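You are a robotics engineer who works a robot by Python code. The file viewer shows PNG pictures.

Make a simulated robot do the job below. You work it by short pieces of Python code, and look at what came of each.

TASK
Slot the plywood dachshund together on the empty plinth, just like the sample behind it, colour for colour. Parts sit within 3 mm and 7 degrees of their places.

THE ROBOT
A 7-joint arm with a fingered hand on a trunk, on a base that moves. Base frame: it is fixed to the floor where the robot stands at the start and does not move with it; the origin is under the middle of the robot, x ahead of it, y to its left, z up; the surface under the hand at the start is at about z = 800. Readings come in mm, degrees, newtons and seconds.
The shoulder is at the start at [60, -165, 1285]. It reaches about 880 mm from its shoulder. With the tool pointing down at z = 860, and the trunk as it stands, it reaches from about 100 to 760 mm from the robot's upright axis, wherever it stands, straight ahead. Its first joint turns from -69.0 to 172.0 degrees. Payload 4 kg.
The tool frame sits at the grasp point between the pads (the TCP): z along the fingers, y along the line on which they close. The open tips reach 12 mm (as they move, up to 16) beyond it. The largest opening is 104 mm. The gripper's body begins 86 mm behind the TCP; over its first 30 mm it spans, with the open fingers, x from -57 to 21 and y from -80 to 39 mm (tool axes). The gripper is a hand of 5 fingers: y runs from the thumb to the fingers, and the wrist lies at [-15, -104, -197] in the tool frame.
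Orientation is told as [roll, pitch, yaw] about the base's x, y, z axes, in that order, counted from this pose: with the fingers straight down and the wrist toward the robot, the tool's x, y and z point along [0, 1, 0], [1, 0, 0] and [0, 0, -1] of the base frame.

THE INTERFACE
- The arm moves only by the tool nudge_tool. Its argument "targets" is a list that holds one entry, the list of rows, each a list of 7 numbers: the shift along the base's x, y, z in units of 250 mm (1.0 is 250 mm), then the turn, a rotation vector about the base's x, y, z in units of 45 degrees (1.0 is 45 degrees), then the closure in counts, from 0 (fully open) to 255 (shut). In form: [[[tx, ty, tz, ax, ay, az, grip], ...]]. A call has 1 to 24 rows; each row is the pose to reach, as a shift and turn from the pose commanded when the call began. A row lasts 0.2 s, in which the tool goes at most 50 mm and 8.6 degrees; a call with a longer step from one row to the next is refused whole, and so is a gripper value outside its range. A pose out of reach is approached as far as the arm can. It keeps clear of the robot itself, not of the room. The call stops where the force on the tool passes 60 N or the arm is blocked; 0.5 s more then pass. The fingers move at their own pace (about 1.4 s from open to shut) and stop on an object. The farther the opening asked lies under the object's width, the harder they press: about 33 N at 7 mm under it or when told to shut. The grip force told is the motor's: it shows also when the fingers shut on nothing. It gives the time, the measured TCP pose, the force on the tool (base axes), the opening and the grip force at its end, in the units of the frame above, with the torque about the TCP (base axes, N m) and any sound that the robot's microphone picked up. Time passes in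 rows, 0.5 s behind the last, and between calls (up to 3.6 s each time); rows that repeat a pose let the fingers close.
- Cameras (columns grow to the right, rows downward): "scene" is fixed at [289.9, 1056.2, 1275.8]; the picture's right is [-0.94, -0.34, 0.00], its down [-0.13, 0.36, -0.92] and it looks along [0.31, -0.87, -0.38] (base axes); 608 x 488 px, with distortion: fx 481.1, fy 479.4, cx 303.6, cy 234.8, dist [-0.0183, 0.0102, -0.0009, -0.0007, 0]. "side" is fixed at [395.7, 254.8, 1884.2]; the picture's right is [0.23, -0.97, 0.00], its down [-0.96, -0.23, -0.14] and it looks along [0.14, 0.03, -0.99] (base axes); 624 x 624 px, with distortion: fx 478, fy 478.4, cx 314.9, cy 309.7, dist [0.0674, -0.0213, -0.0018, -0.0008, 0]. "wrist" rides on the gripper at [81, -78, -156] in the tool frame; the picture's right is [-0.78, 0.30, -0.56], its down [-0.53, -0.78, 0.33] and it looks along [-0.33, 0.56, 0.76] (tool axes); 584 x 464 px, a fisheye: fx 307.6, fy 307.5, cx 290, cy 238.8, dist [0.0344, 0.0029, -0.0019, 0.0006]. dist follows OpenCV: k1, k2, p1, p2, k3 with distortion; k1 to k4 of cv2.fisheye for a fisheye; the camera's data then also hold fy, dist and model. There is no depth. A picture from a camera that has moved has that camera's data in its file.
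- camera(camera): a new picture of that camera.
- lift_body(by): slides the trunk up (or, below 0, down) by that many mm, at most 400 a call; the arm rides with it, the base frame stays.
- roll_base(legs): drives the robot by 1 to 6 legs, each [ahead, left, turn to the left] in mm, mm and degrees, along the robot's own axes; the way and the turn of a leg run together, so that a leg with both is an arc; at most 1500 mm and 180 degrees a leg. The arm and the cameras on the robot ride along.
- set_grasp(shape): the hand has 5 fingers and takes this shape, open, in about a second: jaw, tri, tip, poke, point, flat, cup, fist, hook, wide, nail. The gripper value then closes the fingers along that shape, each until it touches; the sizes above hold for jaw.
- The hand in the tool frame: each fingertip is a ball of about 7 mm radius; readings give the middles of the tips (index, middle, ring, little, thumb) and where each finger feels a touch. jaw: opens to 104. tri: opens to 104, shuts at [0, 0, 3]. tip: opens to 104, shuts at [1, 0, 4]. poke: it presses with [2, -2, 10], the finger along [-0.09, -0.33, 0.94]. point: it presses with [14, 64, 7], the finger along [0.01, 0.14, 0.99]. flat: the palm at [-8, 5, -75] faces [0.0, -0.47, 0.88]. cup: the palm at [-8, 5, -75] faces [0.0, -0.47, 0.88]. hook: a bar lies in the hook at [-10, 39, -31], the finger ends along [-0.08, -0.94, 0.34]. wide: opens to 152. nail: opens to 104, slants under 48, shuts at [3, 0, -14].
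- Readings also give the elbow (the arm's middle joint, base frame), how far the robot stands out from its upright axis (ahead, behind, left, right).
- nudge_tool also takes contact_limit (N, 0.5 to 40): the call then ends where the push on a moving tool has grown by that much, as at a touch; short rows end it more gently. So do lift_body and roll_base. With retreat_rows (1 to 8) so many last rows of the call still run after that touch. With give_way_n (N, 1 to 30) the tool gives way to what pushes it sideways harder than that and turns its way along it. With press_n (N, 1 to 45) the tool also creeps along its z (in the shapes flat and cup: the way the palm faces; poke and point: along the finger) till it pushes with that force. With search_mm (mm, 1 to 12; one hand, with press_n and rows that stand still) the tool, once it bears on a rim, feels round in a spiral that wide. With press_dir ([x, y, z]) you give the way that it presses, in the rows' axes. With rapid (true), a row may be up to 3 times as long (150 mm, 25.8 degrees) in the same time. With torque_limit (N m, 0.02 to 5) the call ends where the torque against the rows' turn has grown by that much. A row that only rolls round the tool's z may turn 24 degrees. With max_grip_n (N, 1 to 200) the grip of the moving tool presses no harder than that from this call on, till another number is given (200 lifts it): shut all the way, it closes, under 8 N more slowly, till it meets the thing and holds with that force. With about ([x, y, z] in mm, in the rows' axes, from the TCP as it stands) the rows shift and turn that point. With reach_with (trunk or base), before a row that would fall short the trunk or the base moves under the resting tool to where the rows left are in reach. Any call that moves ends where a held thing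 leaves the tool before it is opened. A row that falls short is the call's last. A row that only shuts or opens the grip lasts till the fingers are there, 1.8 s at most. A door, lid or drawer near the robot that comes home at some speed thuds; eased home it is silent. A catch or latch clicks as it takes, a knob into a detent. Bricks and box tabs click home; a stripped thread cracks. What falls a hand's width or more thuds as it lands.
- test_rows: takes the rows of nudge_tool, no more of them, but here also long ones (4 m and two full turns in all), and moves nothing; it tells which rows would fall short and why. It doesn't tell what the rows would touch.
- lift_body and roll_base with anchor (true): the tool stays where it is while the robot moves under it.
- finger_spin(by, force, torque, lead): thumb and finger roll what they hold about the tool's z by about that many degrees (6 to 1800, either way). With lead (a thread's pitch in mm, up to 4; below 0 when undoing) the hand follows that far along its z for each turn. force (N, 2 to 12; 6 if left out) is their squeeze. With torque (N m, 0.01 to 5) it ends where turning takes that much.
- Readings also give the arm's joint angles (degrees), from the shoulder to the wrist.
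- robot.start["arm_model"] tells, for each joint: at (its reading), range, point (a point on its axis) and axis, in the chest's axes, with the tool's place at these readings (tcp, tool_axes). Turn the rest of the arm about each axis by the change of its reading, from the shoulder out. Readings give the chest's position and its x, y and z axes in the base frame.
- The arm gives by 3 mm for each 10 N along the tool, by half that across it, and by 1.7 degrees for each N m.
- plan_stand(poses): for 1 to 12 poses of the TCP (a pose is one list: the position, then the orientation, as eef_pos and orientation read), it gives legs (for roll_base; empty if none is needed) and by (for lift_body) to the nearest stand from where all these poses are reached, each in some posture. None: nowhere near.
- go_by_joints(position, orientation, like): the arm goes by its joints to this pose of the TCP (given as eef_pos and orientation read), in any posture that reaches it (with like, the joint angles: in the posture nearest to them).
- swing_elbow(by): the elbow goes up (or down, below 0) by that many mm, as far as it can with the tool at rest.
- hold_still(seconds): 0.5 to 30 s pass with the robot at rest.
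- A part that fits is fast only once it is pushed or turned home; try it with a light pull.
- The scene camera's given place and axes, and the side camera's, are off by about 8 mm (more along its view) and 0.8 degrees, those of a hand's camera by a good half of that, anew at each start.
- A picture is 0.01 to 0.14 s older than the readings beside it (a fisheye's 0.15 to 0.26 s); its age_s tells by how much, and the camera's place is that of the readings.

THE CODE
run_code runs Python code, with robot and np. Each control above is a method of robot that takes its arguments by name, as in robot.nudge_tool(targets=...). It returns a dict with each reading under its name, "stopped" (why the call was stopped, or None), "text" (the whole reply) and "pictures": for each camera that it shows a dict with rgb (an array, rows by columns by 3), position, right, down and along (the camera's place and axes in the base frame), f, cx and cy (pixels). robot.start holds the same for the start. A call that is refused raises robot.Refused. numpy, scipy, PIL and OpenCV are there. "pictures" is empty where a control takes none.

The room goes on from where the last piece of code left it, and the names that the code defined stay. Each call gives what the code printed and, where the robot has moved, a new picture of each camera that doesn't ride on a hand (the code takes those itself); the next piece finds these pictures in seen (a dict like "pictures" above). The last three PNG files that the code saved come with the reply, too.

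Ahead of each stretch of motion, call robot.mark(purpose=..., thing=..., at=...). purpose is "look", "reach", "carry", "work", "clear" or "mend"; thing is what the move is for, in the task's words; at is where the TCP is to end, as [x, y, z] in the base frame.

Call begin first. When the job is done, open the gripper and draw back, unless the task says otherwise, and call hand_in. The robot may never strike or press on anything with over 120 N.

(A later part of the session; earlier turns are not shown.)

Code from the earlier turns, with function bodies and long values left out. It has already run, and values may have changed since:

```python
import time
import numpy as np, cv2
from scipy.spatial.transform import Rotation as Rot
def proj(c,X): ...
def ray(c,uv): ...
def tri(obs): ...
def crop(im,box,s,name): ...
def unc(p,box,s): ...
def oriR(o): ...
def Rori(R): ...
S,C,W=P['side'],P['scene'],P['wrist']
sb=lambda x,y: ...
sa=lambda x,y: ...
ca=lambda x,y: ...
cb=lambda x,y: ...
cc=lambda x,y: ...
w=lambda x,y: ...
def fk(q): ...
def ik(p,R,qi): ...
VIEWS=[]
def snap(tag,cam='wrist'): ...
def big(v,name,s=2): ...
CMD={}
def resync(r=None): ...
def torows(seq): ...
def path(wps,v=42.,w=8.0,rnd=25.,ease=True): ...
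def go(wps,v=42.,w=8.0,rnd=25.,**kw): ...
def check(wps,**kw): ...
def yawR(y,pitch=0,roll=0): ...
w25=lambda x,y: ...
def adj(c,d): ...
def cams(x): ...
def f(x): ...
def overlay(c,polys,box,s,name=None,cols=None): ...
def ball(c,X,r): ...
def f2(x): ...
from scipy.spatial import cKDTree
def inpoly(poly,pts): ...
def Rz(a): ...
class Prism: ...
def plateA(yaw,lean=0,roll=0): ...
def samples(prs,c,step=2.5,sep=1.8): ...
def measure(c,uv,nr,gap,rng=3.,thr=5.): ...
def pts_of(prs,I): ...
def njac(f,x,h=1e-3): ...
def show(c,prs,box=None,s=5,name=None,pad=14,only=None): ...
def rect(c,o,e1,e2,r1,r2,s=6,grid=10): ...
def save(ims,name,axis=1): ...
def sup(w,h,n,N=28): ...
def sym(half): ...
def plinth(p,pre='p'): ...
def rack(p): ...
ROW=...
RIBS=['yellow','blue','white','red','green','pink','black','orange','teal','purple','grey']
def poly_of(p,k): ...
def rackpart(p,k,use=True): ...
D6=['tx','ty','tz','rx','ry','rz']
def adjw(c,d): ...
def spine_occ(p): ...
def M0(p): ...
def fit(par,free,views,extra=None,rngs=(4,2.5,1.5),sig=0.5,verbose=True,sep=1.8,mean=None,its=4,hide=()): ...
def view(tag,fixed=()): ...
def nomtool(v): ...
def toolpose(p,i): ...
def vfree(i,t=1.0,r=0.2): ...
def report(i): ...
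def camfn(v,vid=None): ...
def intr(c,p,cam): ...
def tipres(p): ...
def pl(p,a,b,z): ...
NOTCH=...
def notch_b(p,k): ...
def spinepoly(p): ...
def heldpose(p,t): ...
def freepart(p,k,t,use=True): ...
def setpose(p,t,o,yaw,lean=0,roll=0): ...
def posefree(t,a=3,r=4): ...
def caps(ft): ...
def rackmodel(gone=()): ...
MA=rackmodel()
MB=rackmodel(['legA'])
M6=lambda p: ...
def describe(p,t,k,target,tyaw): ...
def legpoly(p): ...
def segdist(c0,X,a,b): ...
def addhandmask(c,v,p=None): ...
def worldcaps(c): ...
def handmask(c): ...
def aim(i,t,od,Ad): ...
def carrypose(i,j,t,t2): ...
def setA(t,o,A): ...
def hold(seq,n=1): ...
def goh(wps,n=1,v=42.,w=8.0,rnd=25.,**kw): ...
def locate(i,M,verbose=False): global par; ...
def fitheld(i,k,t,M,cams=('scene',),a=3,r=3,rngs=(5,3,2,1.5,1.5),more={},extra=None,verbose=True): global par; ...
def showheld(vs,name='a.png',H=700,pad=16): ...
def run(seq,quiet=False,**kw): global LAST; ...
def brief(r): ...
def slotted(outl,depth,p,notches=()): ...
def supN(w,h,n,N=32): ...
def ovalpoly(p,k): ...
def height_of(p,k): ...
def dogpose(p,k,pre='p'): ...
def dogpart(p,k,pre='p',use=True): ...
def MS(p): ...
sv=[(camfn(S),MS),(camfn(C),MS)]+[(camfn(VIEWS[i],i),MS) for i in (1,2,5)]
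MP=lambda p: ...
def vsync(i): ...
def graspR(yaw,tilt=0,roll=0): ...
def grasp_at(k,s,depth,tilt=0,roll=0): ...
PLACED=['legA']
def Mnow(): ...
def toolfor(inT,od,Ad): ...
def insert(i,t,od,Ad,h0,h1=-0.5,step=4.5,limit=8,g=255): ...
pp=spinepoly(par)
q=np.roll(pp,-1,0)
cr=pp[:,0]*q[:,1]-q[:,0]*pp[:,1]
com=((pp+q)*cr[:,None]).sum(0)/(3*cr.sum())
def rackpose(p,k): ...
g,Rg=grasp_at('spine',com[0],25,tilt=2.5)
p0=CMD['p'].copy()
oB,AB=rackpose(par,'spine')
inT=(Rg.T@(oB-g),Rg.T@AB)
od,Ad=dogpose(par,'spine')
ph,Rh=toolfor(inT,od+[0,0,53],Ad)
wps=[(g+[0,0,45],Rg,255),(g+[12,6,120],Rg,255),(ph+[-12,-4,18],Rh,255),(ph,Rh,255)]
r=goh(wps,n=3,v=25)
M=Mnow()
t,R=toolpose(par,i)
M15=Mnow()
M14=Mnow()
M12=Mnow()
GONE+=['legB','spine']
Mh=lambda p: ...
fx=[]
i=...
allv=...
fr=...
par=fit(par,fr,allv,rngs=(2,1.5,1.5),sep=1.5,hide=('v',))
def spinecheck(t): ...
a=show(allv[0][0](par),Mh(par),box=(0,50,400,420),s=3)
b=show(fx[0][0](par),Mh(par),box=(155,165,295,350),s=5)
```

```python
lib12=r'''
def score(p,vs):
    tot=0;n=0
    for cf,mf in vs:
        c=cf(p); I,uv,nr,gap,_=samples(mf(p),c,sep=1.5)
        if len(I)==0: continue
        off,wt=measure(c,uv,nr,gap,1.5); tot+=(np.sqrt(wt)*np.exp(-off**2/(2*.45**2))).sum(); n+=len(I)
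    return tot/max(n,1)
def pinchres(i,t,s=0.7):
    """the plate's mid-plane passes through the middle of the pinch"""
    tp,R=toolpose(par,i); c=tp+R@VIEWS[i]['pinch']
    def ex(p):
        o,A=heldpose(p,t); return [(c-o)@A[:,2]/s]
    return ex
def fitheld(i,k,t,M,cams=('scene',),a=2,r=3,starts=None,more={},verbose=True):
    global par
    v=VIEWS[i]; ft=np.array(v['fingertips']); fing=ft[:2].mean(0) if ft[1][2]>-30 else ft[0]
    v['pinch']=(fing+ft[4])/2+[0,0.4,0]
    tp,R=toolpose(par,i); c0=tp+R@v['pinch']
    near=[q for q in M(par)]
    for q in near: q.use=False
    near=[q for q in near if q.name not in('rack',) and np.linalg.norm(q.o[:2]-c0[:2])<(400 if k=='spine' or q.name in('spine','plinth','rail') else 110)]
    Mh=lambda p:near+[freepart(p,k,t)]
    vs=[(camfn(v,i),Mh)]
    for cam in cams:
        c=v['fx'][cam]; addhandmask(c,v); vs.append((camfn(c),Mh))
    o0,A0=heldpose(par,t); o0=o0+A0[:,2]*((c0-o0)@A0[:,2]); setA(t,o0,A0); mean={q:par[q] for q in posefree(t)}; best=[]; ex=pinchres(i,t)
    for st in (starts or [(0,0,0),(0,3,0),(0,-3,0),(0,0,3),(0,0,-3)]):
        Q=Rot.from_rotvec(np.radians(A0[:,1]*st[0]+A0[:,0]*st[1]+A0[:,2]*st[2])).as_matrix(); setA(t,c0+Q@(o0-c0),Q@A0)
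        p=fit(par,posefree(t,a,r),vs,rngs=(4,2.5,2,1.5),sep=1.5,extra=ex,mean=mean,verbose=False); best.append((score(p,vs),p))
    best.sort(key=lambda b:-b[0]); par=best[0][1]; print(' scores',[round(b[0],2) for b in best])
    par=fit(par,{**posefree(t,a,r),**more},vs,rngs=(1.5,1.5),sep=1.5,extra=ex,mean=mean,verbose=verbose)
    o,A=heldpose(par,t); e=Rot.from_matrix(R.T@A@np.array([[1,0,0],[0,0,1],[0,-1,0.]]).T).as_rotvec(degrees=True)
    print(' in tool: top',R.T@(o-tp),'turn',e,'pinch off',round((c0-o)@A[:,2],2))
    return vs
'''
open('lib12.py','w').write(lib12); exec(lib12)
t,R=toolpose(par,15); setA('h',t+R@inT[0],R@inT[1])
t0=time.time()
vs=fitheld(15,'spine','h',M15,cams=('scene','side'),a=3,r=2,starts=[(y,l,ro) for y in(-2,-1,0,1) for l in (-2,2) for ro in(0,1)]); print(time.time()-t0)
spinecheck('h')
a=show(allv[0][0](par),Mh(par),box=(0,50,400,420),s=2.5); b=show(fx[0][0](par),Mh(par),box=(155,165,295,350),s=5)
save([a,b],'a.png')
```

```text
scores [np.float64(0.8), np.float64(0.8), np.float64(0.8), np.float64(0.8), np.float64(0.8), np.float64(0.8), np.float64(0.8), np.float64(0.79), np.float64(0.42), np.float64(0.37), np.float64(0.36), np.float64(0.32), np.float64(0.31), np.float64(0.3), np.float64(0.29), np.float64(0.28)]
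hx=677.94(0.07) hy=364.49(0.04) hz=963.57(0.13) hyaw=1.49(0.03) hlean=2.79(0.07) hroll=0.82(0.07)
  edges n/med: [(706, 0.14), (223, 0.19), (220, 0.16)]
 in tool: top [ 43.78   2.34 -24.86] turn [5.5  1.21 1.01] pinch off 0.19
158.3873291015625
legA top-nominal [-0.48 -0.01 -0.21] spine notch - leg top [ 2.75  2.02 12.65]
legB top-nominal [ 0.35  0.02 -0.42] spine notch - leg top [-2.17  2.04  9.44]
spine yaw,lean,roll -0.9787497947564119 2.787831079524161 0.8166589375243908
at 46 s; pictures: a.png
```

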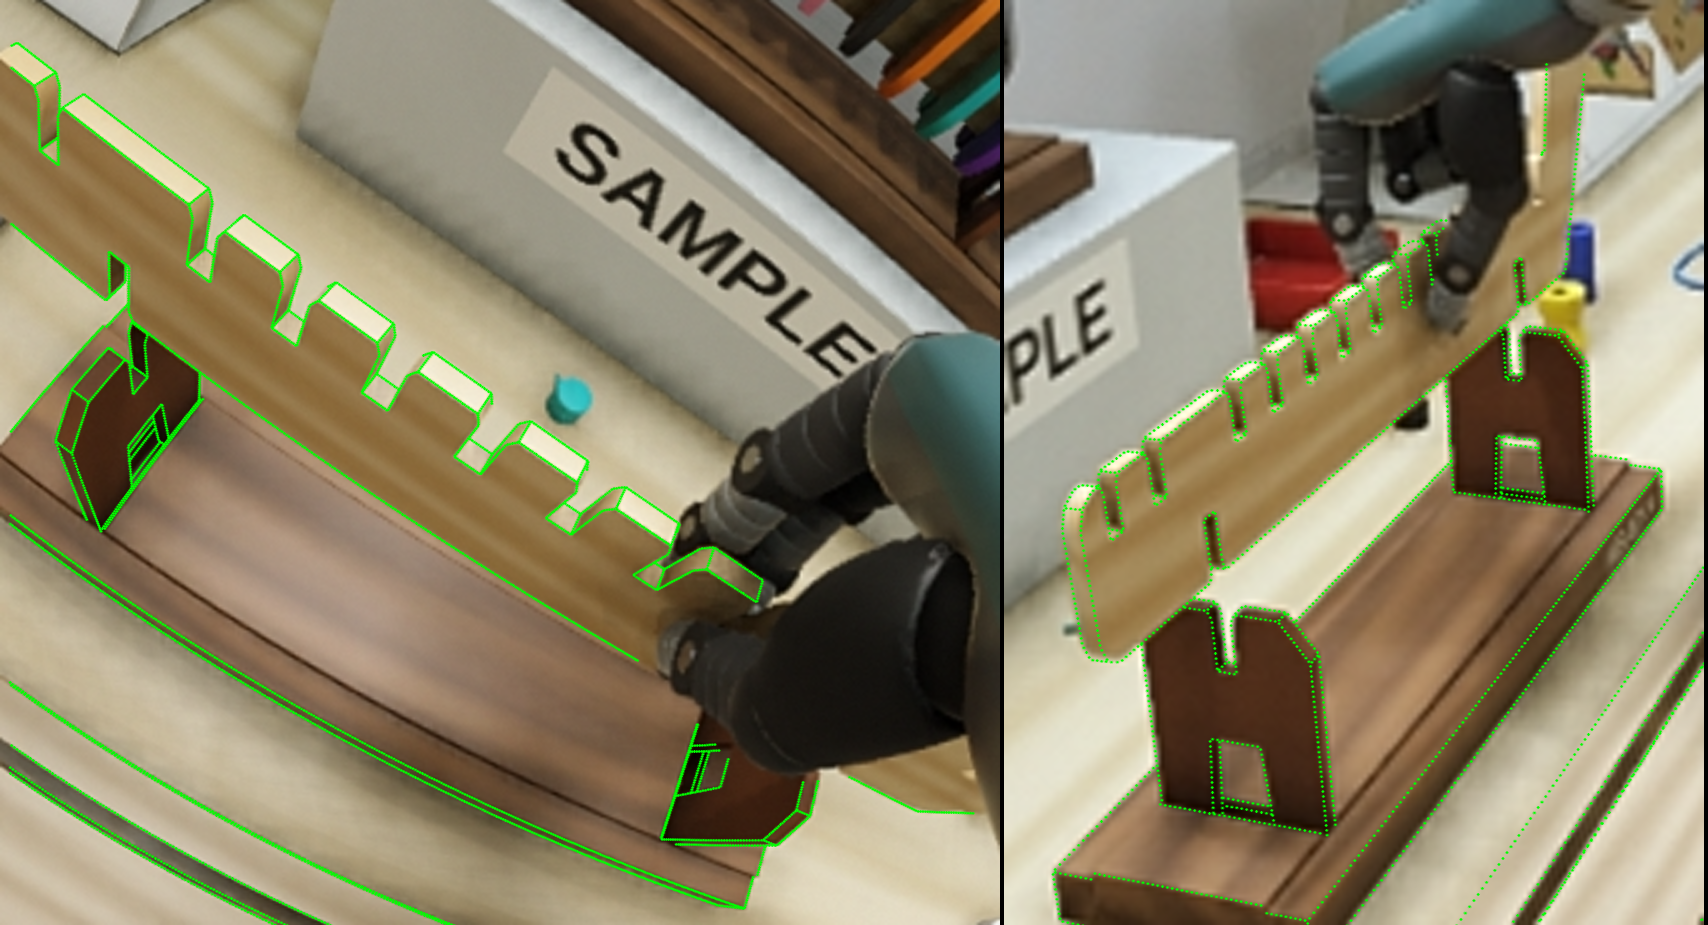

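```python
par=fit(par,fr,allv,rngs=(1.5,1.5),sep=1.5,hide=('v','scene','side'))
spinecheck('h')
oa,_=heldpose(par,'PlegA'); ob,_=heldpose(par,'PlegB')
d=oa-ob; syaw=np.degrees(np.arctan2(d[1],d[0]))-90
od=(oa+ob)/2; od[2]=dogpose(par,'spine')[0][2]; Ad=plateA(syaw); print(od,syaw)
SEAT=par['legN']+par['spL']
p1,R1=aim(15,'h',od+[0,0,SEAT+4],Ad)
r=goh([(p1,R1,255)],n=3,v=5,w=2)
i=view('spine low',('scene','side')); locate(i,M15); carrypose(15,i,'h','h'); spinecheck('h')
vs=fitheld(i,'spine','h',M15,cams=('scene','side'),a=2,r=1,starts=[(0,0,0)]); spinecheck('h')
```

```text
hx=678.01(0.16) hy=364.34(0.20) hz=963.58(0.18) hyaw=1.46(0.04) hlean=2.81(0.09) hroll=0.87(0.08) PlegAx=669.54(0.18) PlegAy=483.01(0.17) PlegAz=897.83(0.21) PlegAyaw=92.64(0.20) PlegAlean=0.07(0.20) PlegAroll=0.07(0.22) PlegBx=680.69(0.27) PlegBy=243.29(0.21) PlegBz=897.59(0.23) PlegByaw=93.22(0.40) PlegBlean=0.30(0.40) PlegBroll=0.09(0.37) px=675.12(0.05) py=363.21(0.09) pyaw=2.46(0.02) spN=17.99(0.10) spH=54.86(0.07) spT=184.68(0.18) spHb=-193.16(0.14) spHz=62.11(0.29) spSb=-245.01(0.46) spSz=52.02(0.78) spHt=81.56(0.16) spSt=64.95(0.64) spNk=-154.63(0.14) spE=-276.91(0.27) spK=-164.46(0.40) spL=20.87(0.36) spine_b=45.04(0.06) slotW=3.37(0.03) cham=1.47(0.06) chamH=3.47(0.26) legN=21.75(0.65)
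  edges n/med: [(1647, 0.17), (2415, 0.15), (2396, 0.18), (1193, 0.16), (1090, 0.18), (1687, 0.17), (1089, 0.18), (1337, 0.17), (1255, 0.19)]
legA top-nominal [-0.43 -0.07 -0.27] spine notch - leg top [ 2.79  1.93 12.79]
legB top-nominal [ 0.41 -0.05 -0.51] spine notch - leg top [-2.25  1.98  9.37]
spine yaw,lean,roll -1.0025420830963332 2.81387432034591 0.8743512605445262
[675.11 363.15 910.34] 2.6618243420837615
t 47.2 pos [677.9 318.8 933.9] [-1.4 -5.5  3.3] cmd [676.8  317.46 934.74] F [-0.4  0.  -0.9] T [ 0.    0.   -0.01] w 0.4 gf 33.1 stop None elbow z 1072 {'mean force': [0.28, -0.16, -0.82], 'touch': [[8.9, 2.0, 3.0], [-8.0, 2.5, 2.9], None, None, [0.4, -4.2, 2.7]]}
view 16 spine low vis-cmd [ 0.71  1.27 -1.88] [-0.39 -0.38 -0.28] vis-read [-0.39 -0.07 -1.04]
legA top-nominal [-0.43 -0.07 -0.27] spine notch - leg top [ 0.41 -0.2   4.03]
legB top-nominal [ 0.41 -0.05 -0.51] spine notch - leg top [-0.7  -0.22  4.54]
spine yaw,lean,roll -0.06531750536259073 -0.19409905625489457 -0.06322442027877483
 scores [np.float64(0.78)]
hx=674.86(0.08) hy=363.08(0.04) hz=956.73(0.12) hyaw=2.30(0.04) hlean=-0.20(0.07) hroll=-0.19(0.07)
  edges n/med: [(694, 0.15), (226, 0.22), (209, 0.2)]
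 in tool: top [ 43.87   2.4  -24.76] turn [5.5  1.08 1.09] pinch off 0.18
legA top-nominal [-0.43 -0.07 -0.27] spine notch - leg top [ 0.69 -0.23  3.65]
legB top-nominal [ 0.41 -0.05 -0.51] spine notch - leg top [-0.83 -0.25  4.67]
spine yaw,lean,roll -0.16242284681904273 -0.19926062703889352 -0.18668096596895492
at 47 s; pictures: scene, side
```

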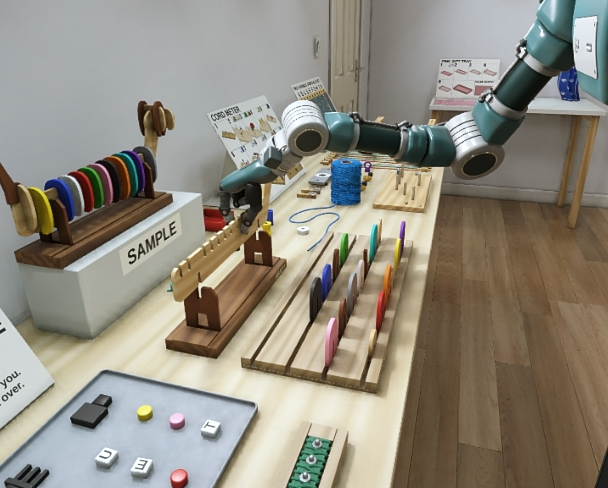

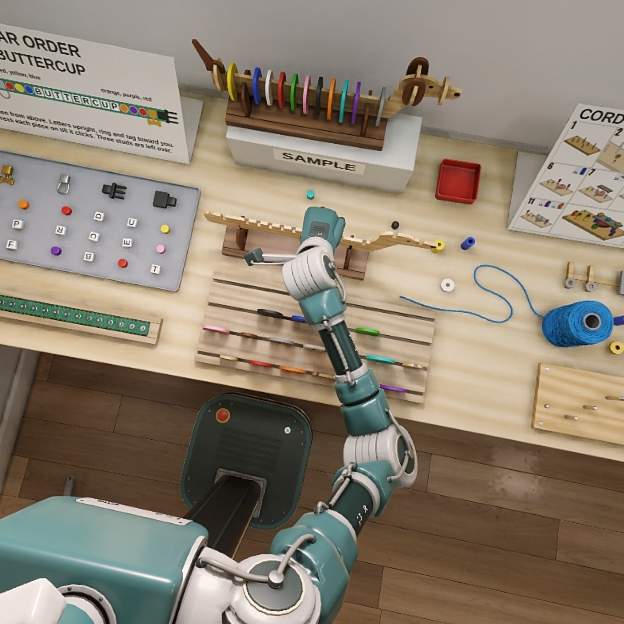

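```python
r,p1,R1=insert(16,'h',od,Ad,h0=SEAT+2,h1=-2.5)
i=view('spine home',('scene','side')); locate(i,M15); carrypose(16,i,'h','h')
vs=fitheld(i,'spine','h',M15,cams=('scene','side'),a=2,r=1,starts=[(0,0,0)]); spinecheck('h'); print(od)
```

```text
t 50.3 pos [677.6 319.1 885.5] [-0.8 -5.3  3.9] cmd [677.25 317.62 885.71] F [0.4 0.6 1. ] T [0.01 0.01 0.04] w 0.5 gf 33.1 stop None elbow z 1060 {'touch': [[8.8, 2.1, 3.3], [-8.2, 2.2, 2.8], None, None, [-0.5, -4.2, 3.6]]}
 height over seat (cmd) -2.5
view 17 spine home vis-cmd [ 0.52  1.13 -0.34] [ 0.21 -0.6  -0.14] vis-read [ 0.17 -0.35 -0.13]
 scores [np.float64(0.73)]
hx=674.96(0.09) hy=362.98(0.05) hz=909.23(0.15) hyaw=2.78(0.04) hlean=-0.23(0.09) hroll=0.25(0.08)
  edges n/med: [(641, 0.14), (179, 0.3), (192, 0.21)]
 in tool: top [ 44.1    2.62 -24.12] turn [5.47 0.71 1.17] pinch off -0.04
legA top-nominal [-0.43 -0.07 -0.27] spine notch - leg top [ -0.17   0.09 -42.95]
legB top-nominal [ 0.41 -0.05 -0.51] spine notch - leg top [  0.31   0.07 -43.74]
spine yaw,lean,roll 0.31548180083787924 -0.23457981722112137 0.24687415133976157
[675.11 363.15 910.34]
at 50 s; pictures: scene, side
```

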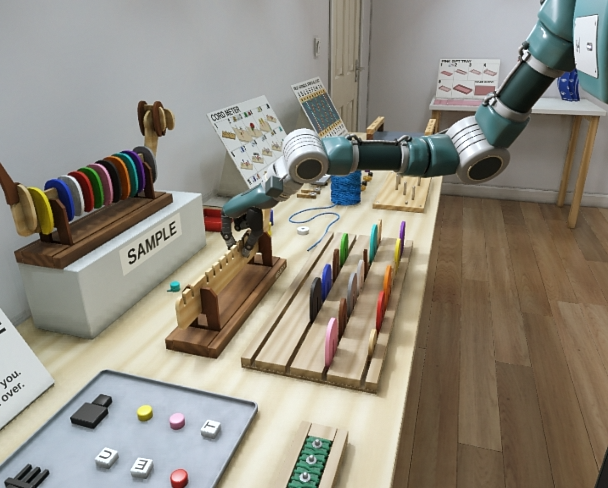

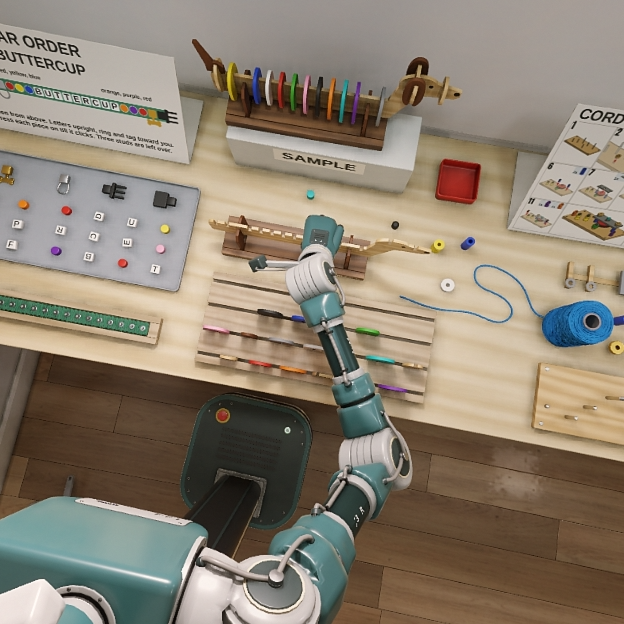

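```python
lib13=r'''
def caps(ft):
    ft=np.array(ft,float); out=[]; A=np.array
    for j in range(4):
        t=ft[j]
        if t[2]>-30:
            d=t[1]-6.3
            if j==0: dip=A([t[0],13.7+.85*d,-10]); pip=A([t[0]+1,22.2+.8*d,-34]); k=A([11,24,-78.])
            else: dip=A([t[0]-.5,19.5+.8*d,-7.5]); pip=A([t[0]-1.5,36.5+.55*d,-29.5]); k=A([t[0]-3,28,-78.])
            out+=[(t+[0,0,1],dip,7.7),(dip,pip,8.7),(pip,k,10.5)]
        else:
            z=-48. if j==2 else -55.
            out+=[(A([t[0]-3,22,z]),A([t[0],-3,z]),9.5),(A([t[0]-3,22,z]),A([t[0]-5,22,-80.]),10)]
    t=ft[4]; d=t[1]+8; ip=A([0,-18.5+.9*d,-17]); m=A([0,-28+.5*d,-50])
    out+=[(t+[0,0,1],ip,8.3),(ip,m,10.5),(m+[0,0,-8],A([2,-26,-88.]),16)]
    for x in(3,-18,-39): out+=[(A([x,18,-90.]),A([x*.7-5,-62,-128.]),20)]
    out+=[(A([-15,-72,-150.]),A([-15,-104,-197.]),48),(A([81,-78,-156.]),A([88,-90,-172.]),24)]
    return out
def tips_at(g):
    w=max(102.2-0.39*g,3.0) if g<250 else 1.; y=(w+14)/2
    return [[8.7,y-.5,3.7],[-8.8,y-.5,3.5],[-25,-7,-57],[-36,-8,-63],[0.3,-y-.7,2.5]]
def spheres(g):
    X=[];r=[];lab=[]
    for n,(a,b,rr) in enumerate(caps(tips_at(g))):
        m=max(2,int(np.linalg.norm(b-a)/(rr*.4))+1)
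        for u in np.linspace(0,1,m): X.append(a+u*(b-a)); r.append(rr); lab.append(n)
    return np.array(X),np.array(r),np.array(lab)
CAPN=['idx3','idx2','idx1','mid3','mid2','mid1','ring','ring','lit','lit','th3','th2','th1','palm','palm','palm','wrist','cam']
def sdist(pr,X):
    L=(X-pr.o)@pr.A; a=pr.poly; b=np.roll(a,-1,0); d=b-a
    u=np.clip(((L[:,None,:2]-a)*d).sum(2)/((d*d).sum(1)+1e-12),0,1); d2=np.linalg.norm(L[:,None,:2]-a-u[...,None]*d,axis=2).min(1)
    d2=np.where(inpoly(a,L[:,:2]),-d2,d2); dt=np.abs(L[:,2])-pr.th/2
    return np.where((d2<0)&(dt<0),np.maximum(d2,dt),np.hypot(np.maximum(d2,0),np.maximum(dt,0)))
def clearance(seq,prs,held=None,ignore=(),sub=3,top=4,start=True):
    from scipy.spatial.transform import Slerp
    S_=([(CMD['p'],CMD['R'],CMD['g'])] if start else [])+list(seq); res={}
    for n in range(max(1,len(S_)-1)):
        (a,Ra,ga),(b,Rb,gb)=S_[n],S_[min(n+1,len(S_)-1)]; rv=Rot.from_matrix(Rb@Ra.T).as_rotvec()
        for u in (np.arange(sub)+1)/sub:
            p=a+u*(b-a); R=Rot.from_rotvec(rv*u).as_matrix()@Ra; X,r,lab=spheres(ga+u*(gb-ga)); X=p+X@R.T; names=[CAPN[l] for l in lab]
            if held is not None:
                k,(o,A)=held; pl_=poly_of(par,k); pl_=np.vstack([pl_,(pl_+np.roll(pl_,-1,0))/2]); Y=p+(o+np.c_[pl_,np.zeros(len(pl_))]@A.T)@R.T
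                X=np.vstack([X,Y]); r=np.r_[r,np.full(len(Y),3.)]; names+=['HELD']*len(Y)
            for pr in prs:
                if pr.name in ignore: continue
                if pr.name not in('rack','plinth','rail','spine') and np.linalg.norm(pr.o-p)>260: continue
                d=sdist(pr,X)-r
                if held is not None and pr.name=='rack': d[-len(Y):]=99
                j=d.argmin()
                if pr.name not in res or d[j]<res[pr.name][0]: res[pr.name]=(round(float(d[j]),1),names[j],n)
    out=sorted(res.items(),key=lambda a:a[1][0])[:top]; return out
def seatpose(k):
    """seated pose on the spine as it really stands"""
    o,A=heldpose(par,'Pspine'); p=par; B=A@np.array([[0,0,-1],[0,1,0],[1,0,0.]]).T
    if k in NOTCH: return o+A@[notch_b(p,k),p[k+'_d']-p['spN'],0],B
    if k=='head': return o+A@[p['spHb'],p['spHz']+p['head_d'],0],B
    if k=='snout': return o+A@[p['spSb'],p['spSz']+p['snout_d'],0],B
'''
open('lib13.py','w').write(lib13); exec(lib13)
setA('Pspine',*heldpose(par,'h')); PLACED.append('spine')
print(seatpose('grey')[1],plateA(92.8))
M=Mnow()
def intool(k,s,depth,tilt,roll):
    g,Rg=grasp_at(k,s,depth,tilt,roll); o,A=rackpose(par,k); return g,Rg,(Rg.T@(o-g),Rg.T@A)
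for s,dp,ro in [(14,13,40),(13,12,35),(15,14,45),(12,11,30),(15,13,35)]:
    g,Rg,inT=intool('grey',s,dp,3,ro); od,Ad=seatpose('grey'); p,R=toolfor(inT,od+[0,0,3],Ad)
    print(s,dp,ro,'seat',clearance([(p+[0,0,80],R,255),(p,R,255),(p,R,222),(p+[0,0,40],R,222)],M(par),start=False,sub=8,top=2),'rack',clearance([(g+[0,0,40],Rg,205),(g,Rg,205)],M(par),start=False,top=3))
    print('   ',np.round(ik(p-[83,415,1349],R,np.array([50,7,-51,52,74,-70,-68.]))[0]),np.round(ik(g-[83,415,1349],Rg,np.array([10,14,-52,108,-12,-79,52.]))[0]))
```

```text
[[-1.   -0.   -0.05]
 [-0.05 -0.    1.  ]
 [-0.    1.    0.  ]] [[-1.    0.   -0.05]
 [-0.05  0.    1.  ]
 [ 0.    1.    0.  ]]
14 13 40 seat [('spine', (1.7, 'mid3', 1)), ('legB', (2.8, 'idx3', 1))] rack [('grey', (6.8, 'th3', 0)), ('black', (11.7, 'mid1', 0)), ('red', (15.0, 'th2', 0))]
    [  18.   38.  -22.   81.   86.  -53. -113.] [ -9.   3. -43. 106. -57. -84.  24.]
13 12 35 seat [('spine', (0.9, 'th3', 2)), ('legB', (4.1, 'idx3', 1))] rack [('grey', (6.8, 'th3', 0)), ('black', (13.6, 'mid2', 0)), ('red', (16.1, 'th2', 0))]
    [  22.   39.  -26.   79.   87.  -55. -108.] [ -9.   5. -42. 109. -52. -83.  25.]
15 14 45 seat [('legB', (1.6, 'idx3', 1)), ('spine', (2.0, 'mid3', 1))] rack [('grey', (6.8, 'th3', 0)), ('black', (9.2, 'mid1', 0)), ('red', (14.2, 'th2', 0))]
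    [  14.   36.  -18.   83.   86.  -51. -119.] [ -9.   1. -44. 102. -61. -85.  24.]
12 11 30 seat [('spine', (0.0, 'th3', 2)), ('legB', (5.4, 'idx3', 1))] rack [('grey', (6.8, 'th3', 0)), ('black', (15.4, 'mid2', 0)), ('red', (17.4, 'th2', 0))]
    [  27.   40.  -30.   77.   88.  -58. -104.] [-10.   7. -41. 112. -46. -82.  27.]
15 13 35 seat [('spine', (1.3, 'mid3', 1)), ('legB', (3.3, 'idx3', 1))] rack [('grey', (6.8, 'th3', 0)), ('black', (12.4, 'mid2', 0)), ('red', (15.5, 'th2', 0))]
    [  22.   39.  -25.   80.   87.  -55. -108.] [ -9.   5. -42. 109. -52. -83.  26.]
at 50 s; pictures: none, as the robot has not moved
```

```python
lib14=r'''
def blend(Ra,Rb,u): return Rot.from_rotvec(Rot.from_matrix(Rb@Ra.T).as_rotvec()*u).as_matrix()@Ra
def reach_wps(g,Rg,gopen,lift=40,zt=955,side=None):
    p0,R,g0=CMD['p'].copy(),CMD['R'].copy(),CMD['g']; a=p0+[0,0,lift]; z=max(zt,a[2]+8)
    b=g+[0,0,38]; d=(b-a)*[1,1,0]
    m1=a+(d*0.18 if side is None else np.array(side)); m1[2]=z; m2=b-d*0.12; m2[2]=max(b[2]+22,(z+b[2])/2)
    return [(a,R,g0),(m1,blend(R,Rg,.14),g0),(m2,blend(R,Rg,.95),gopen),(b,Rg,gopen),(g,Rg,gopen)]
def carry_wps(ph,Rh,zt=1005,side=None):
    g,Rg=CMD['p'].copy(),CMD['R'].copy(); a=g+[0,0,45]; d=(ph-g)*[1,1,0]; z=max(zt,ph[2]+16)
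    m1=g+(d*0.06 if side is None else np.array(side)); m1[2]=min(z-15,g[2]+100); m2=ph-d*0.1; m2[2]=z
    return [(a,Rg,255),(m1,blend(Rg,Rh,.08),255),(m2,blend(Rg,Rh,.95),255),(ph,Rh,255)]
def reach(k,name,s=0,depth=8,tilt=3,roll=0,gopen=205,look=False,minc=2.,**kw):
    global inT,GR
    g,Rg,inT=intool(k,s,depth,tilt,roll); GR=(g,Rg)
    wps=reach_wps(g,Rg,gopen,**kw); seq=path(wps); cl=clearance(seq[1:],Mnow()(par),start=False); print('reach rows',len(seq),cl); assert cl[0][1][0]>minc
    t=robot.test_rows(targets=[torows(seq[:24])])['text']; assert 'every row is in reach' in t,t
    robot.mark(purpose='reach',thing=name,at=g.tolist())
    r=goh(wps,n=3 if look else 0); assert not r['stopped']
    if look:
        i=view('at '+k,('scene',)); locate(i,Mnow()); vsync(i); return i
def grip(k,force=20):
    g,Rg=GR; seq=[(g,Rg,255)] if np.linalg.norm(CMD['p']-g)<1e-6 else [(g,Rg,CMD['g']),(g,Rg,255)]
    r=run(seq,max_grip_n=force); assert r['touch'][0] is not None and r['touch'][4] is not None
    GONE.append(k)
def carry(k,name,hover,cams=('scene',),tilt_exp=1.5,minc=3.,**kw):
    global HV
    od,Ad=seatpose(k); ph,Rh=toolfor(inT,od+[0,0,hover],Ad)
    wps=carry_wps(ph,Rh,**kw); seq=path(wps); M=Mnow(); cl=clearance(seq,M(par),held=(k,inT)); print('carry rows',len(seq),cl); assert cl[0][1][0]>minc
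    t=robot.test_rows(targets=[torows(seq[:24])])['text']; assert 'every row is in reach' in t,t
    robot.mark(purpose='carry',thing=name,at=(ph-[0,0,hover]).tolist())
    r=goh(wps,n=3); assert not r['stopped']
    HV=i=view('hover '+k,cams); locate(i,M); t,R=toolpose(par,i); setA('h',t+R@inT[0],R@inT[1])
    vs=fitheld(i,k,'h',M,cams=cams); where(k,'h'); return vs
def where(k,t):
    od,Ad=seatpose(k); o,A=heldpose(par,t); e=Rot.from_matrix(Ad.T@A).as_rotvec(degrees=True)
    print(' ',k,'from seat (s,up,normal)',(o-od)@Ad,'bottom',(o-A[:,1]*height_of(par,k)-od)@Ad,'turn (lean,yaw,roll)',e)
def release(k,name,g=225):
    p0,R=CMD['p'].copy(),CMD['R'].copy(); robot.mark(purpose='clear',thing=name,at=p0.tolist())
    r=run([(p0,R,g)]); PLACED.append(k)
    if k!='spine': setA('P'+k,*seatpose(k))
'''
open('lib14.py','w').write(lib14); exec(lib14)
PLACED.remove('spine')
CMD['p']=CMD['p']+[0.3,0.8,0]
release('spine','spine',208)
i=reach('grey','grey rib in the rack',s=14,depth=14,roll=35,look=True,lift=42)
M=Mnow(); show(camfn(VIEWS[i],i)(par),M(par),box=(0,0,584,464),s=2.2,name='a.png');
```

```text
t 51.8 pos [676.7 318.  884.8] [-0.8 -5.3  3.9] cmd [677.55 318.42 885.71] F [ 0.6 -0.4 -0.1] T [ 0.05 -0.01  0.  ] w 20.8 gf 0.1 stop None elbow z 1063 {'mean force': [-0.05, -0.18, 0.68]}
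reach rows 9 [('grey', (6.6, 'th3', 5)), ('black', (12.1, 'mid2', 6)), ('red', (15.1, 'th2', 6)), ('spine', (23.6, 'idx3', 0))]
t 54.4 pos [455.8 358.9 873.3] [-35.3  -2.9   4.1] cmd [456.14 358.99 874.11] F [ 0.3  0.6 -0.2] T [-0.02  0.   -0.02] w 21.2 gf 0.0 stop None elbow z 1029 {'mean force': [0.06, -0.15, -0.32]}
view 18 at grey vis-cmd [ 0.13  0.87 -0.93] [-0.17 -0.38 -0.09] vis-read [ 0.47  0.97 -0.12]
at 54 s; pictures: scene, side, a.png
```

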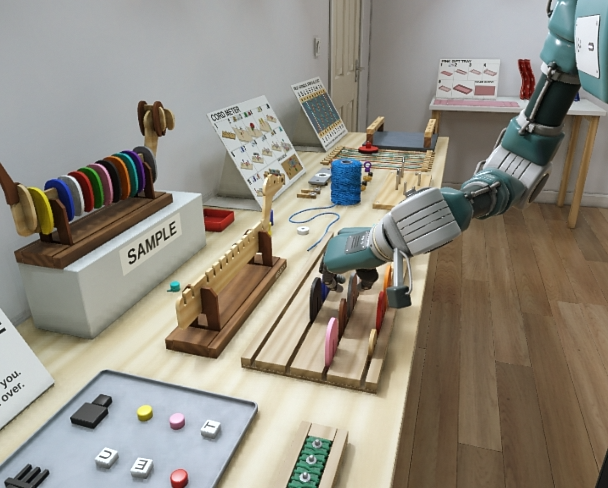

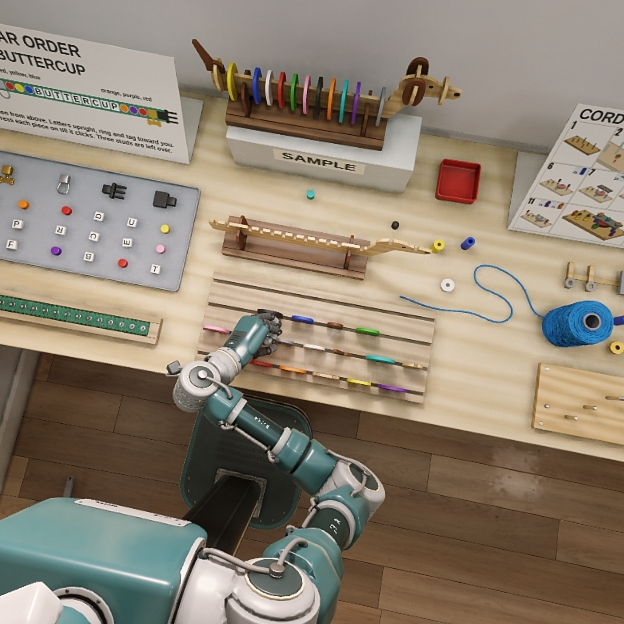

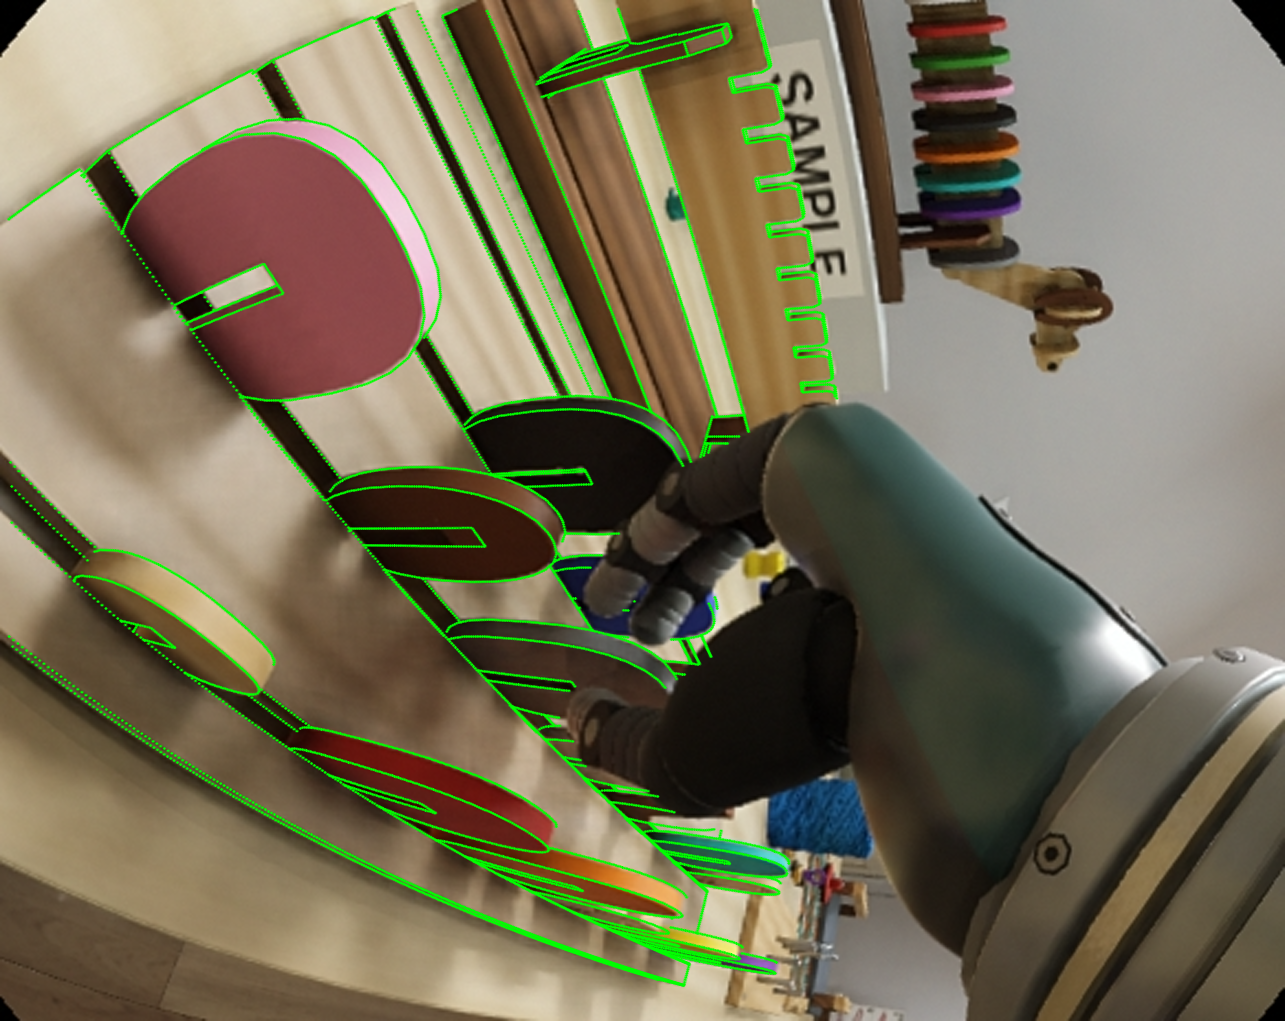

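```python
M18=Mnow()
fx18=[]
for cam in('scene','side'):
    c=dict(seen[cam]); c['cam']=cam; addhandmask(c,VIEWS[18]); fx18.append((camfn(c),M18))
fr={**posefree('Pspine',1,.5),**vfree(18),**vfree(14),**vfree(12),**vfree(5),**vfree(7),'sn':.2,'ear_n':.3,'snout_n':.3,'gz':.5}
for k in RIBS+['snout','ear']: fr.update({k+'_w':1,k+'_h':1,k+'_d':1})
vv=[(camfn(VIEWS[18],18),M18),(camfn(VIEWS[14],14),M14),(camfn(VIEWS[12],12),M12),(camfn(VIEWS[5],5),MB),(camfn(VIEWS[7],7),MB),(camfn(C),MA),(camfn(S),MA)]+fx18+sv+[(camfn(VIEWS[15],15),MS)]
t0=time.time(); par=fit(par,fr,vv,rngs=(1.5,1.5),sep=1.5,hide=('v','_w','_h','_d')); print(time.time()-t0)
print({k:(round(float(par[k+'_w']),1),round(float(par[k+'_h']),1),round(float(par[k+'_d']),1)) for k in RIBS+['snout','ear']})
g,Rg,inT=intool('grey',14,14,3,35); GR=(g,Rg)
grip('grey')
vs=carry('grey','grey rib to the notch by the neck',hover=par['grey_h']-par['grey_d']+18+8); showheld(vs,H=650)
```

```text
Pspinex=675.12(0.13) Pspiney=363.54(0.12) Pspinez=909.59(0.14) Pspineyaw=2.67(0.06) Pspinelean=-0.11(0.19) Pspineroll=0.10(0.08) sn=2.59(0.02) ear_n=2.31(0.04) snout_n=2.68(0.11) gz=805.55(0.06)
  edges n/med: [(2843, 0.24), (2449, 0.14), (2468, 0.16), (1134, 0.18), (1111, 0.22), (1415, 0.16), (1670, 0.19), (1320, 0.18), (1535, 0.18), (978, 0.17), (949, 0.22), (1167, 0.22), (1169, 0.19), (965, 0.16), (1553, 0.28)]
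36.21485185623169
{'yellow': (51.6, 76.2, 31.2), 'blue': (48.9, 71.6, 29.9), 'white': (48.5, 70.3, 29.4), 'red': (48.9, 71.3, 29.7), 'green': (50.8, 73.9, 30.2), 'pink': (53.1, 77.1, 31.3), 'black': (55.6, 80.4, 32.1), 'orange': (58.1, 83.9, 32.8), 'teal': (59.8, 85.6, 33.4), 'purple': (59.4, 85.4, 33.3), 'grey': (54.9, 79.6, 31.6), 'snout': (37.8, 45.7, 22.2), 'ear': (35.8, 72.0, 19.4)}
t 55.9 pos [456.5 357.8 872.8] [-35.3  -2.2   4.2] cmd [456.14 358.99 873.81] F [ 0.5 -0.6  0.9] T [ 0.   -0.01  0.  ] w 2.0 gf 20.2 stop None elbow z 1029 {'touch': [[8.5, 1.6, 3.9], [-8.6, -0.3, 3.1], None, None, [-0.3, -5.0, 3.0]]}
carry rows 15 [('spine', (6.6, 'HELD', 14)), ('white', (17.7, 'HELD', 0)), ('black', (21.0, 'mid1', 0)), ('earB', (24.0, 'HELD', 0))]
t 60.2 pos [664.8 217.4 985. ] [-35.4  -2.4  94.3] cmd [666.31 219.51 985.59] F [-0.5  0.4 -1.1] T [-0.01  0.   -0.03] w 1.0 gf 20.1 stop None elbow z 1217 {'mean force': [-0.09, 0.1, -0.3], 'touch': [[9.9, 2.2, 2.3], [-8.4, -0.2, 2.9], None, None, [0.1, -4.6, 2.3]]}
view 19 hover grey vis-cmd [-0.32 -0.79 -0.82] [-0.16  0.18 -0.23] vis-read [ 1.2   1.32 -0.23]
 scores [np.float64(0.64), np.float64(0.64), np.float64(0.64), np.float64(0.64), np.float64(0.63)]
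hx=681.40(0.74) hy=216.77(0.31) hz=994.70(0.36) hyaw=89.01(0.28) hlean=-1.65(0.32) hroll=1.98(0.89)
  edges n/med: [(160, 0.19), (32, 0.23)]
 in tool: top [-18.23  -2.65   0.6 ] turn [ 2.22 37.08  4.86] pinch off 0.21
  grey from seat (s,up,normal) [ 0.4  71.72 -2.76] bottom [ 3.15 -7.8  -0.43] turn (lean,yaw,roll) [-1.62 -3.69  2.03]
at 60 s; pictures: scene, side, a.png
```

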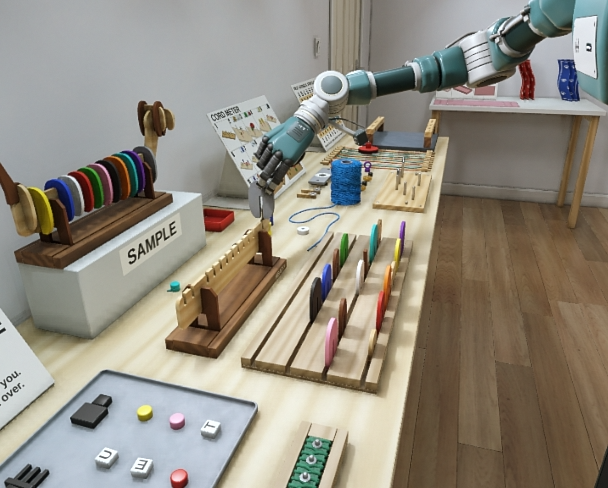

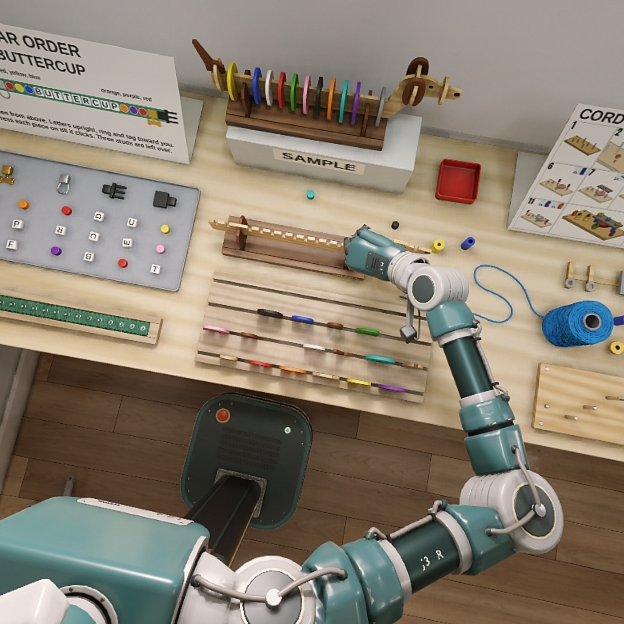

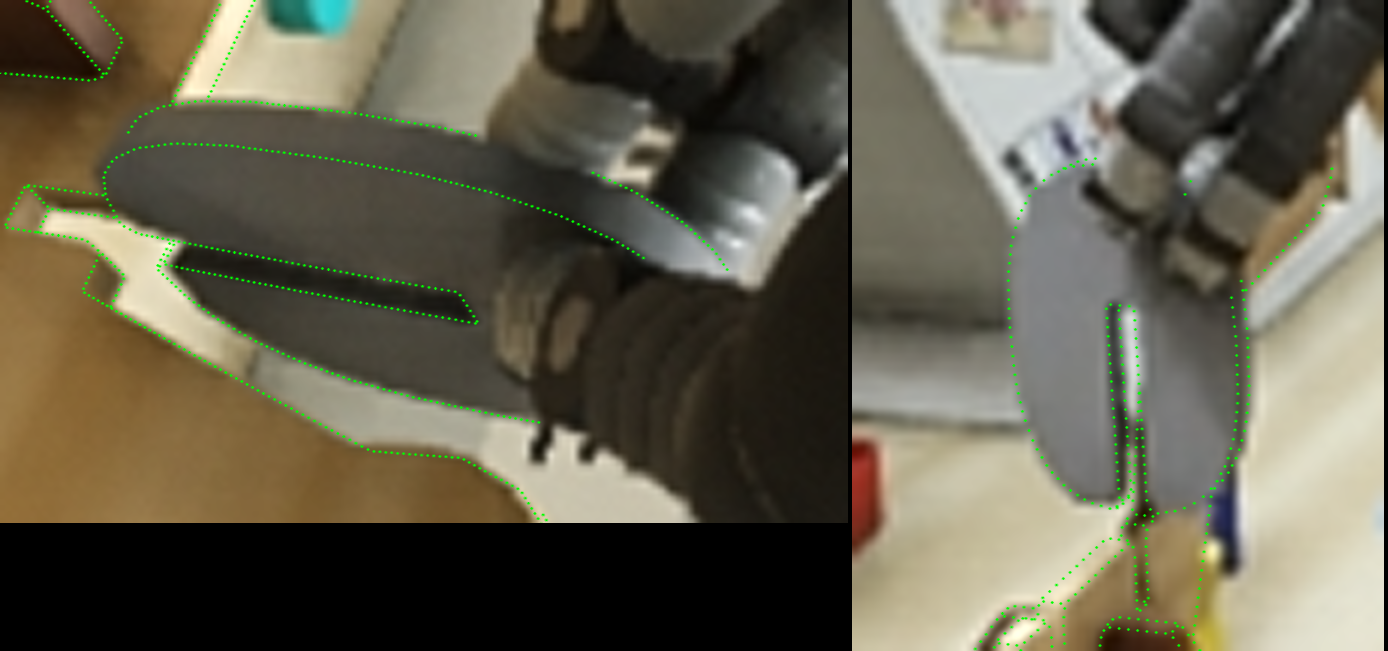

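```python
lib15=r'''
def rayhit(pr,c0,V):
    """do the rays c0+tV meet the prism (sampled at both faces and between)"""
    c=(c0-pr.o)@pr.A; d=V@pr.A; out=np.zeros(len(V),bool)
    for z in np.linspace(-pr.th/2,pr.th/2,7):
        t=(z-c[2])/d[:,2]; out|=inpoly(pr.poly,(c+d*t[:,None])[:,:2])
    return out
def samples(prs,c,step=2.5,sep=1.8):
    I=[];X=[];T=[]
    for i,p in enumerate(prs):
        a,b=p.segs(); m=p.segmask(); ua,ub=proj(c,a),proj(c,b); L=np.linalg.norm(ua-ub,axis=1)
        j=np.where(m&np.isfinite(L)&(L<1500))[0]
        if len(j)==0: continue
        n=np.maximum(1,np.round(L[j]/(step/2.5)).astype(int)); jj=np.repeat(j,n); u=(np.arange(n.sum())-np.repeat(np.cumsum(n)-n,n)+.5)/np.repeat(n,n)
        d=b[jj]-a[jj]; I.append(np.c_[np.full(len(jj),i),jj,u]); X.append(a[jj]+u[:,None]*d); T.append(d/(np.linalg.norm(d,axis=1)[:,None]+1e-9))
    I=np.vstack(I);X=np.vstack(X);T=np.vstack(T)
    uv=proj(c,X); H,Wd=c['rgb'].shape[:2]
    ok=(uv[:,0]>0)&(uv[:,0]<Wd-1)&(uv[:,1]>0)&(uv[:,1]<H-1)&((X-c['position'])@c['along']>0)
    us=np.array([p.use for p in prs])[I[:,0].astype(int)]
    if not c.get('showall') and (us&ok).any():
        lo,hi=uv[us&ok].min(0)-20,uv[us&ok].max(0)+20; ok&=((uv>lo)&(uv<hi)).all(1)
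    I,X,T,uv=I[ok],X[ok],T[ok],uv[ok]
    ok=handmask(c)[np.round(uv[:,1]).astype(int),np.round(uv[:,0]).astype(int)]==0
    I,X,T,uv=I[ok],X[ok],T[ok],uv[ok]
    for p in prs:
        ok=~p.hides(c['position'],X); I,X,T,uv=I[ok],X[ok],T[ok],uv[ok]
    for a,b,r in worldcaps(c):
        ok=segdist(c['position'],X,a,b)>r; I,X,T,uv=I[ok],X[ok],T[ok],uv[ok]
    if len(uv)==0: return I,uv,uv,np.zeros(0),uv
    t=proj(c,X+0.2*T)-uv; t/=np.linalg.norm(t,axis=1)[:,None]+1e-12; nr=np.c_[-t[:,1],t[:,0]]
    sil=np.zeros(len(uv),bool); pi=I[:,0].astype(int)
    for i in np.unique(pi):
        if prs[i].th<7 and prs[i].use:
            m=pi==i; sil[m]=rayhit(prs[i],c['position'],ray(c,uv[m]+.15*nr[m]))!=rayhit(prs[i],c['position'],ray(c,uv[m]-.15*nr[m]))
    pr_=cKDTree(uv).query_pairs(6,output_type='ndarray'); pr_=np.vstack([pr_,pr_[:,::-1]]); k,l=pr_[:,0],pr_[:,1]
    d=uv[l]-uv[k]; dn=np.abs((d*nr[k]).sum(1)); m=(dn>0.45)&(np.abs((d*t[k]).sum(1))<1.0)&~(sil[k]&~sil[l]&(pi[k]==pi[l]))
    gap=np.full(len(uv),9.); np.minimum.at(gap,k[m],dn[m])
    use=np.array([p.use for p in prs])[pi]&(gap>sep)&(np.arange(len(uv))%2==0)
    return I[use],uv[use],nr[use],gap[use],uv
'''
open('lib15.py','w').write(lib15); exec(lib15)
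t0=time.time(); vs=fitheld(HV,'grey','h',Mnow(),cams=('scene',),starts=[(0,0,0),(0,0,2),(0,0,-2)]); where('grey','h'); print(time.time()-t0)
pk=dict(par)
vs=fitheld(HV,'grey','h',Mnow(),cams=('scene',),starts=[(0,0,0)],more={'grey_w':1,'grey_h':1,'grey_d':1,'sn':.2}); where('grey','h')
showheld(vs,H=800,pad=8)
```

```text
scores [np.float64(0.65), np.float64(0.64), np.float64(0.64)]
hx=681.84(0.66) hy=216.80(0.28) hz=994.59(0.34) hyaw=89.05(0.26) hlean=-1.47(0.30) hroll=2.85(0.78)
  edges n/med: [(166, 0.19), (51, 0.25)]
 in tool: top [-18.52  -2.65   0.94] turn [ 2.36 37.96  4.81] pinch off 0.21
  grey from seat (s,up,normal) [-0.04 71.61 -2.74] bottom [ 3.93 -7.86 -0.58] turn (lean,yaw,roll) [-1.46 -3.66  2.91]
4.418443202972412
 scores [np.float64(0.65)]
hx=681.74(0.69) hy=216.55(0.35) hz=994.74(0.47) hyaw=89.36(0.39) hlean=-1.73(0.38) hroll=2.77(0.83) grey_w=55.21(0.57) grey_h=79.52(0.72) grey_d=31.52(0.64) sn=2.73(0.11)
  edges n/med: [(170, 0.19), (52, 0.27)]
 in tool: top [-18.52  -2.9    0.74] turn [ 2.02 37.89  4.58] pinch off 0.49
  grey from seat (s,up,normal) [ 0.07 71.87 -3.  ] bottom [ 3.92 -7.53 -0.51] turn (lean,yaw,roll) [-1.71 -3.35  2.83]
at 60 s; pictures: a.png
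```

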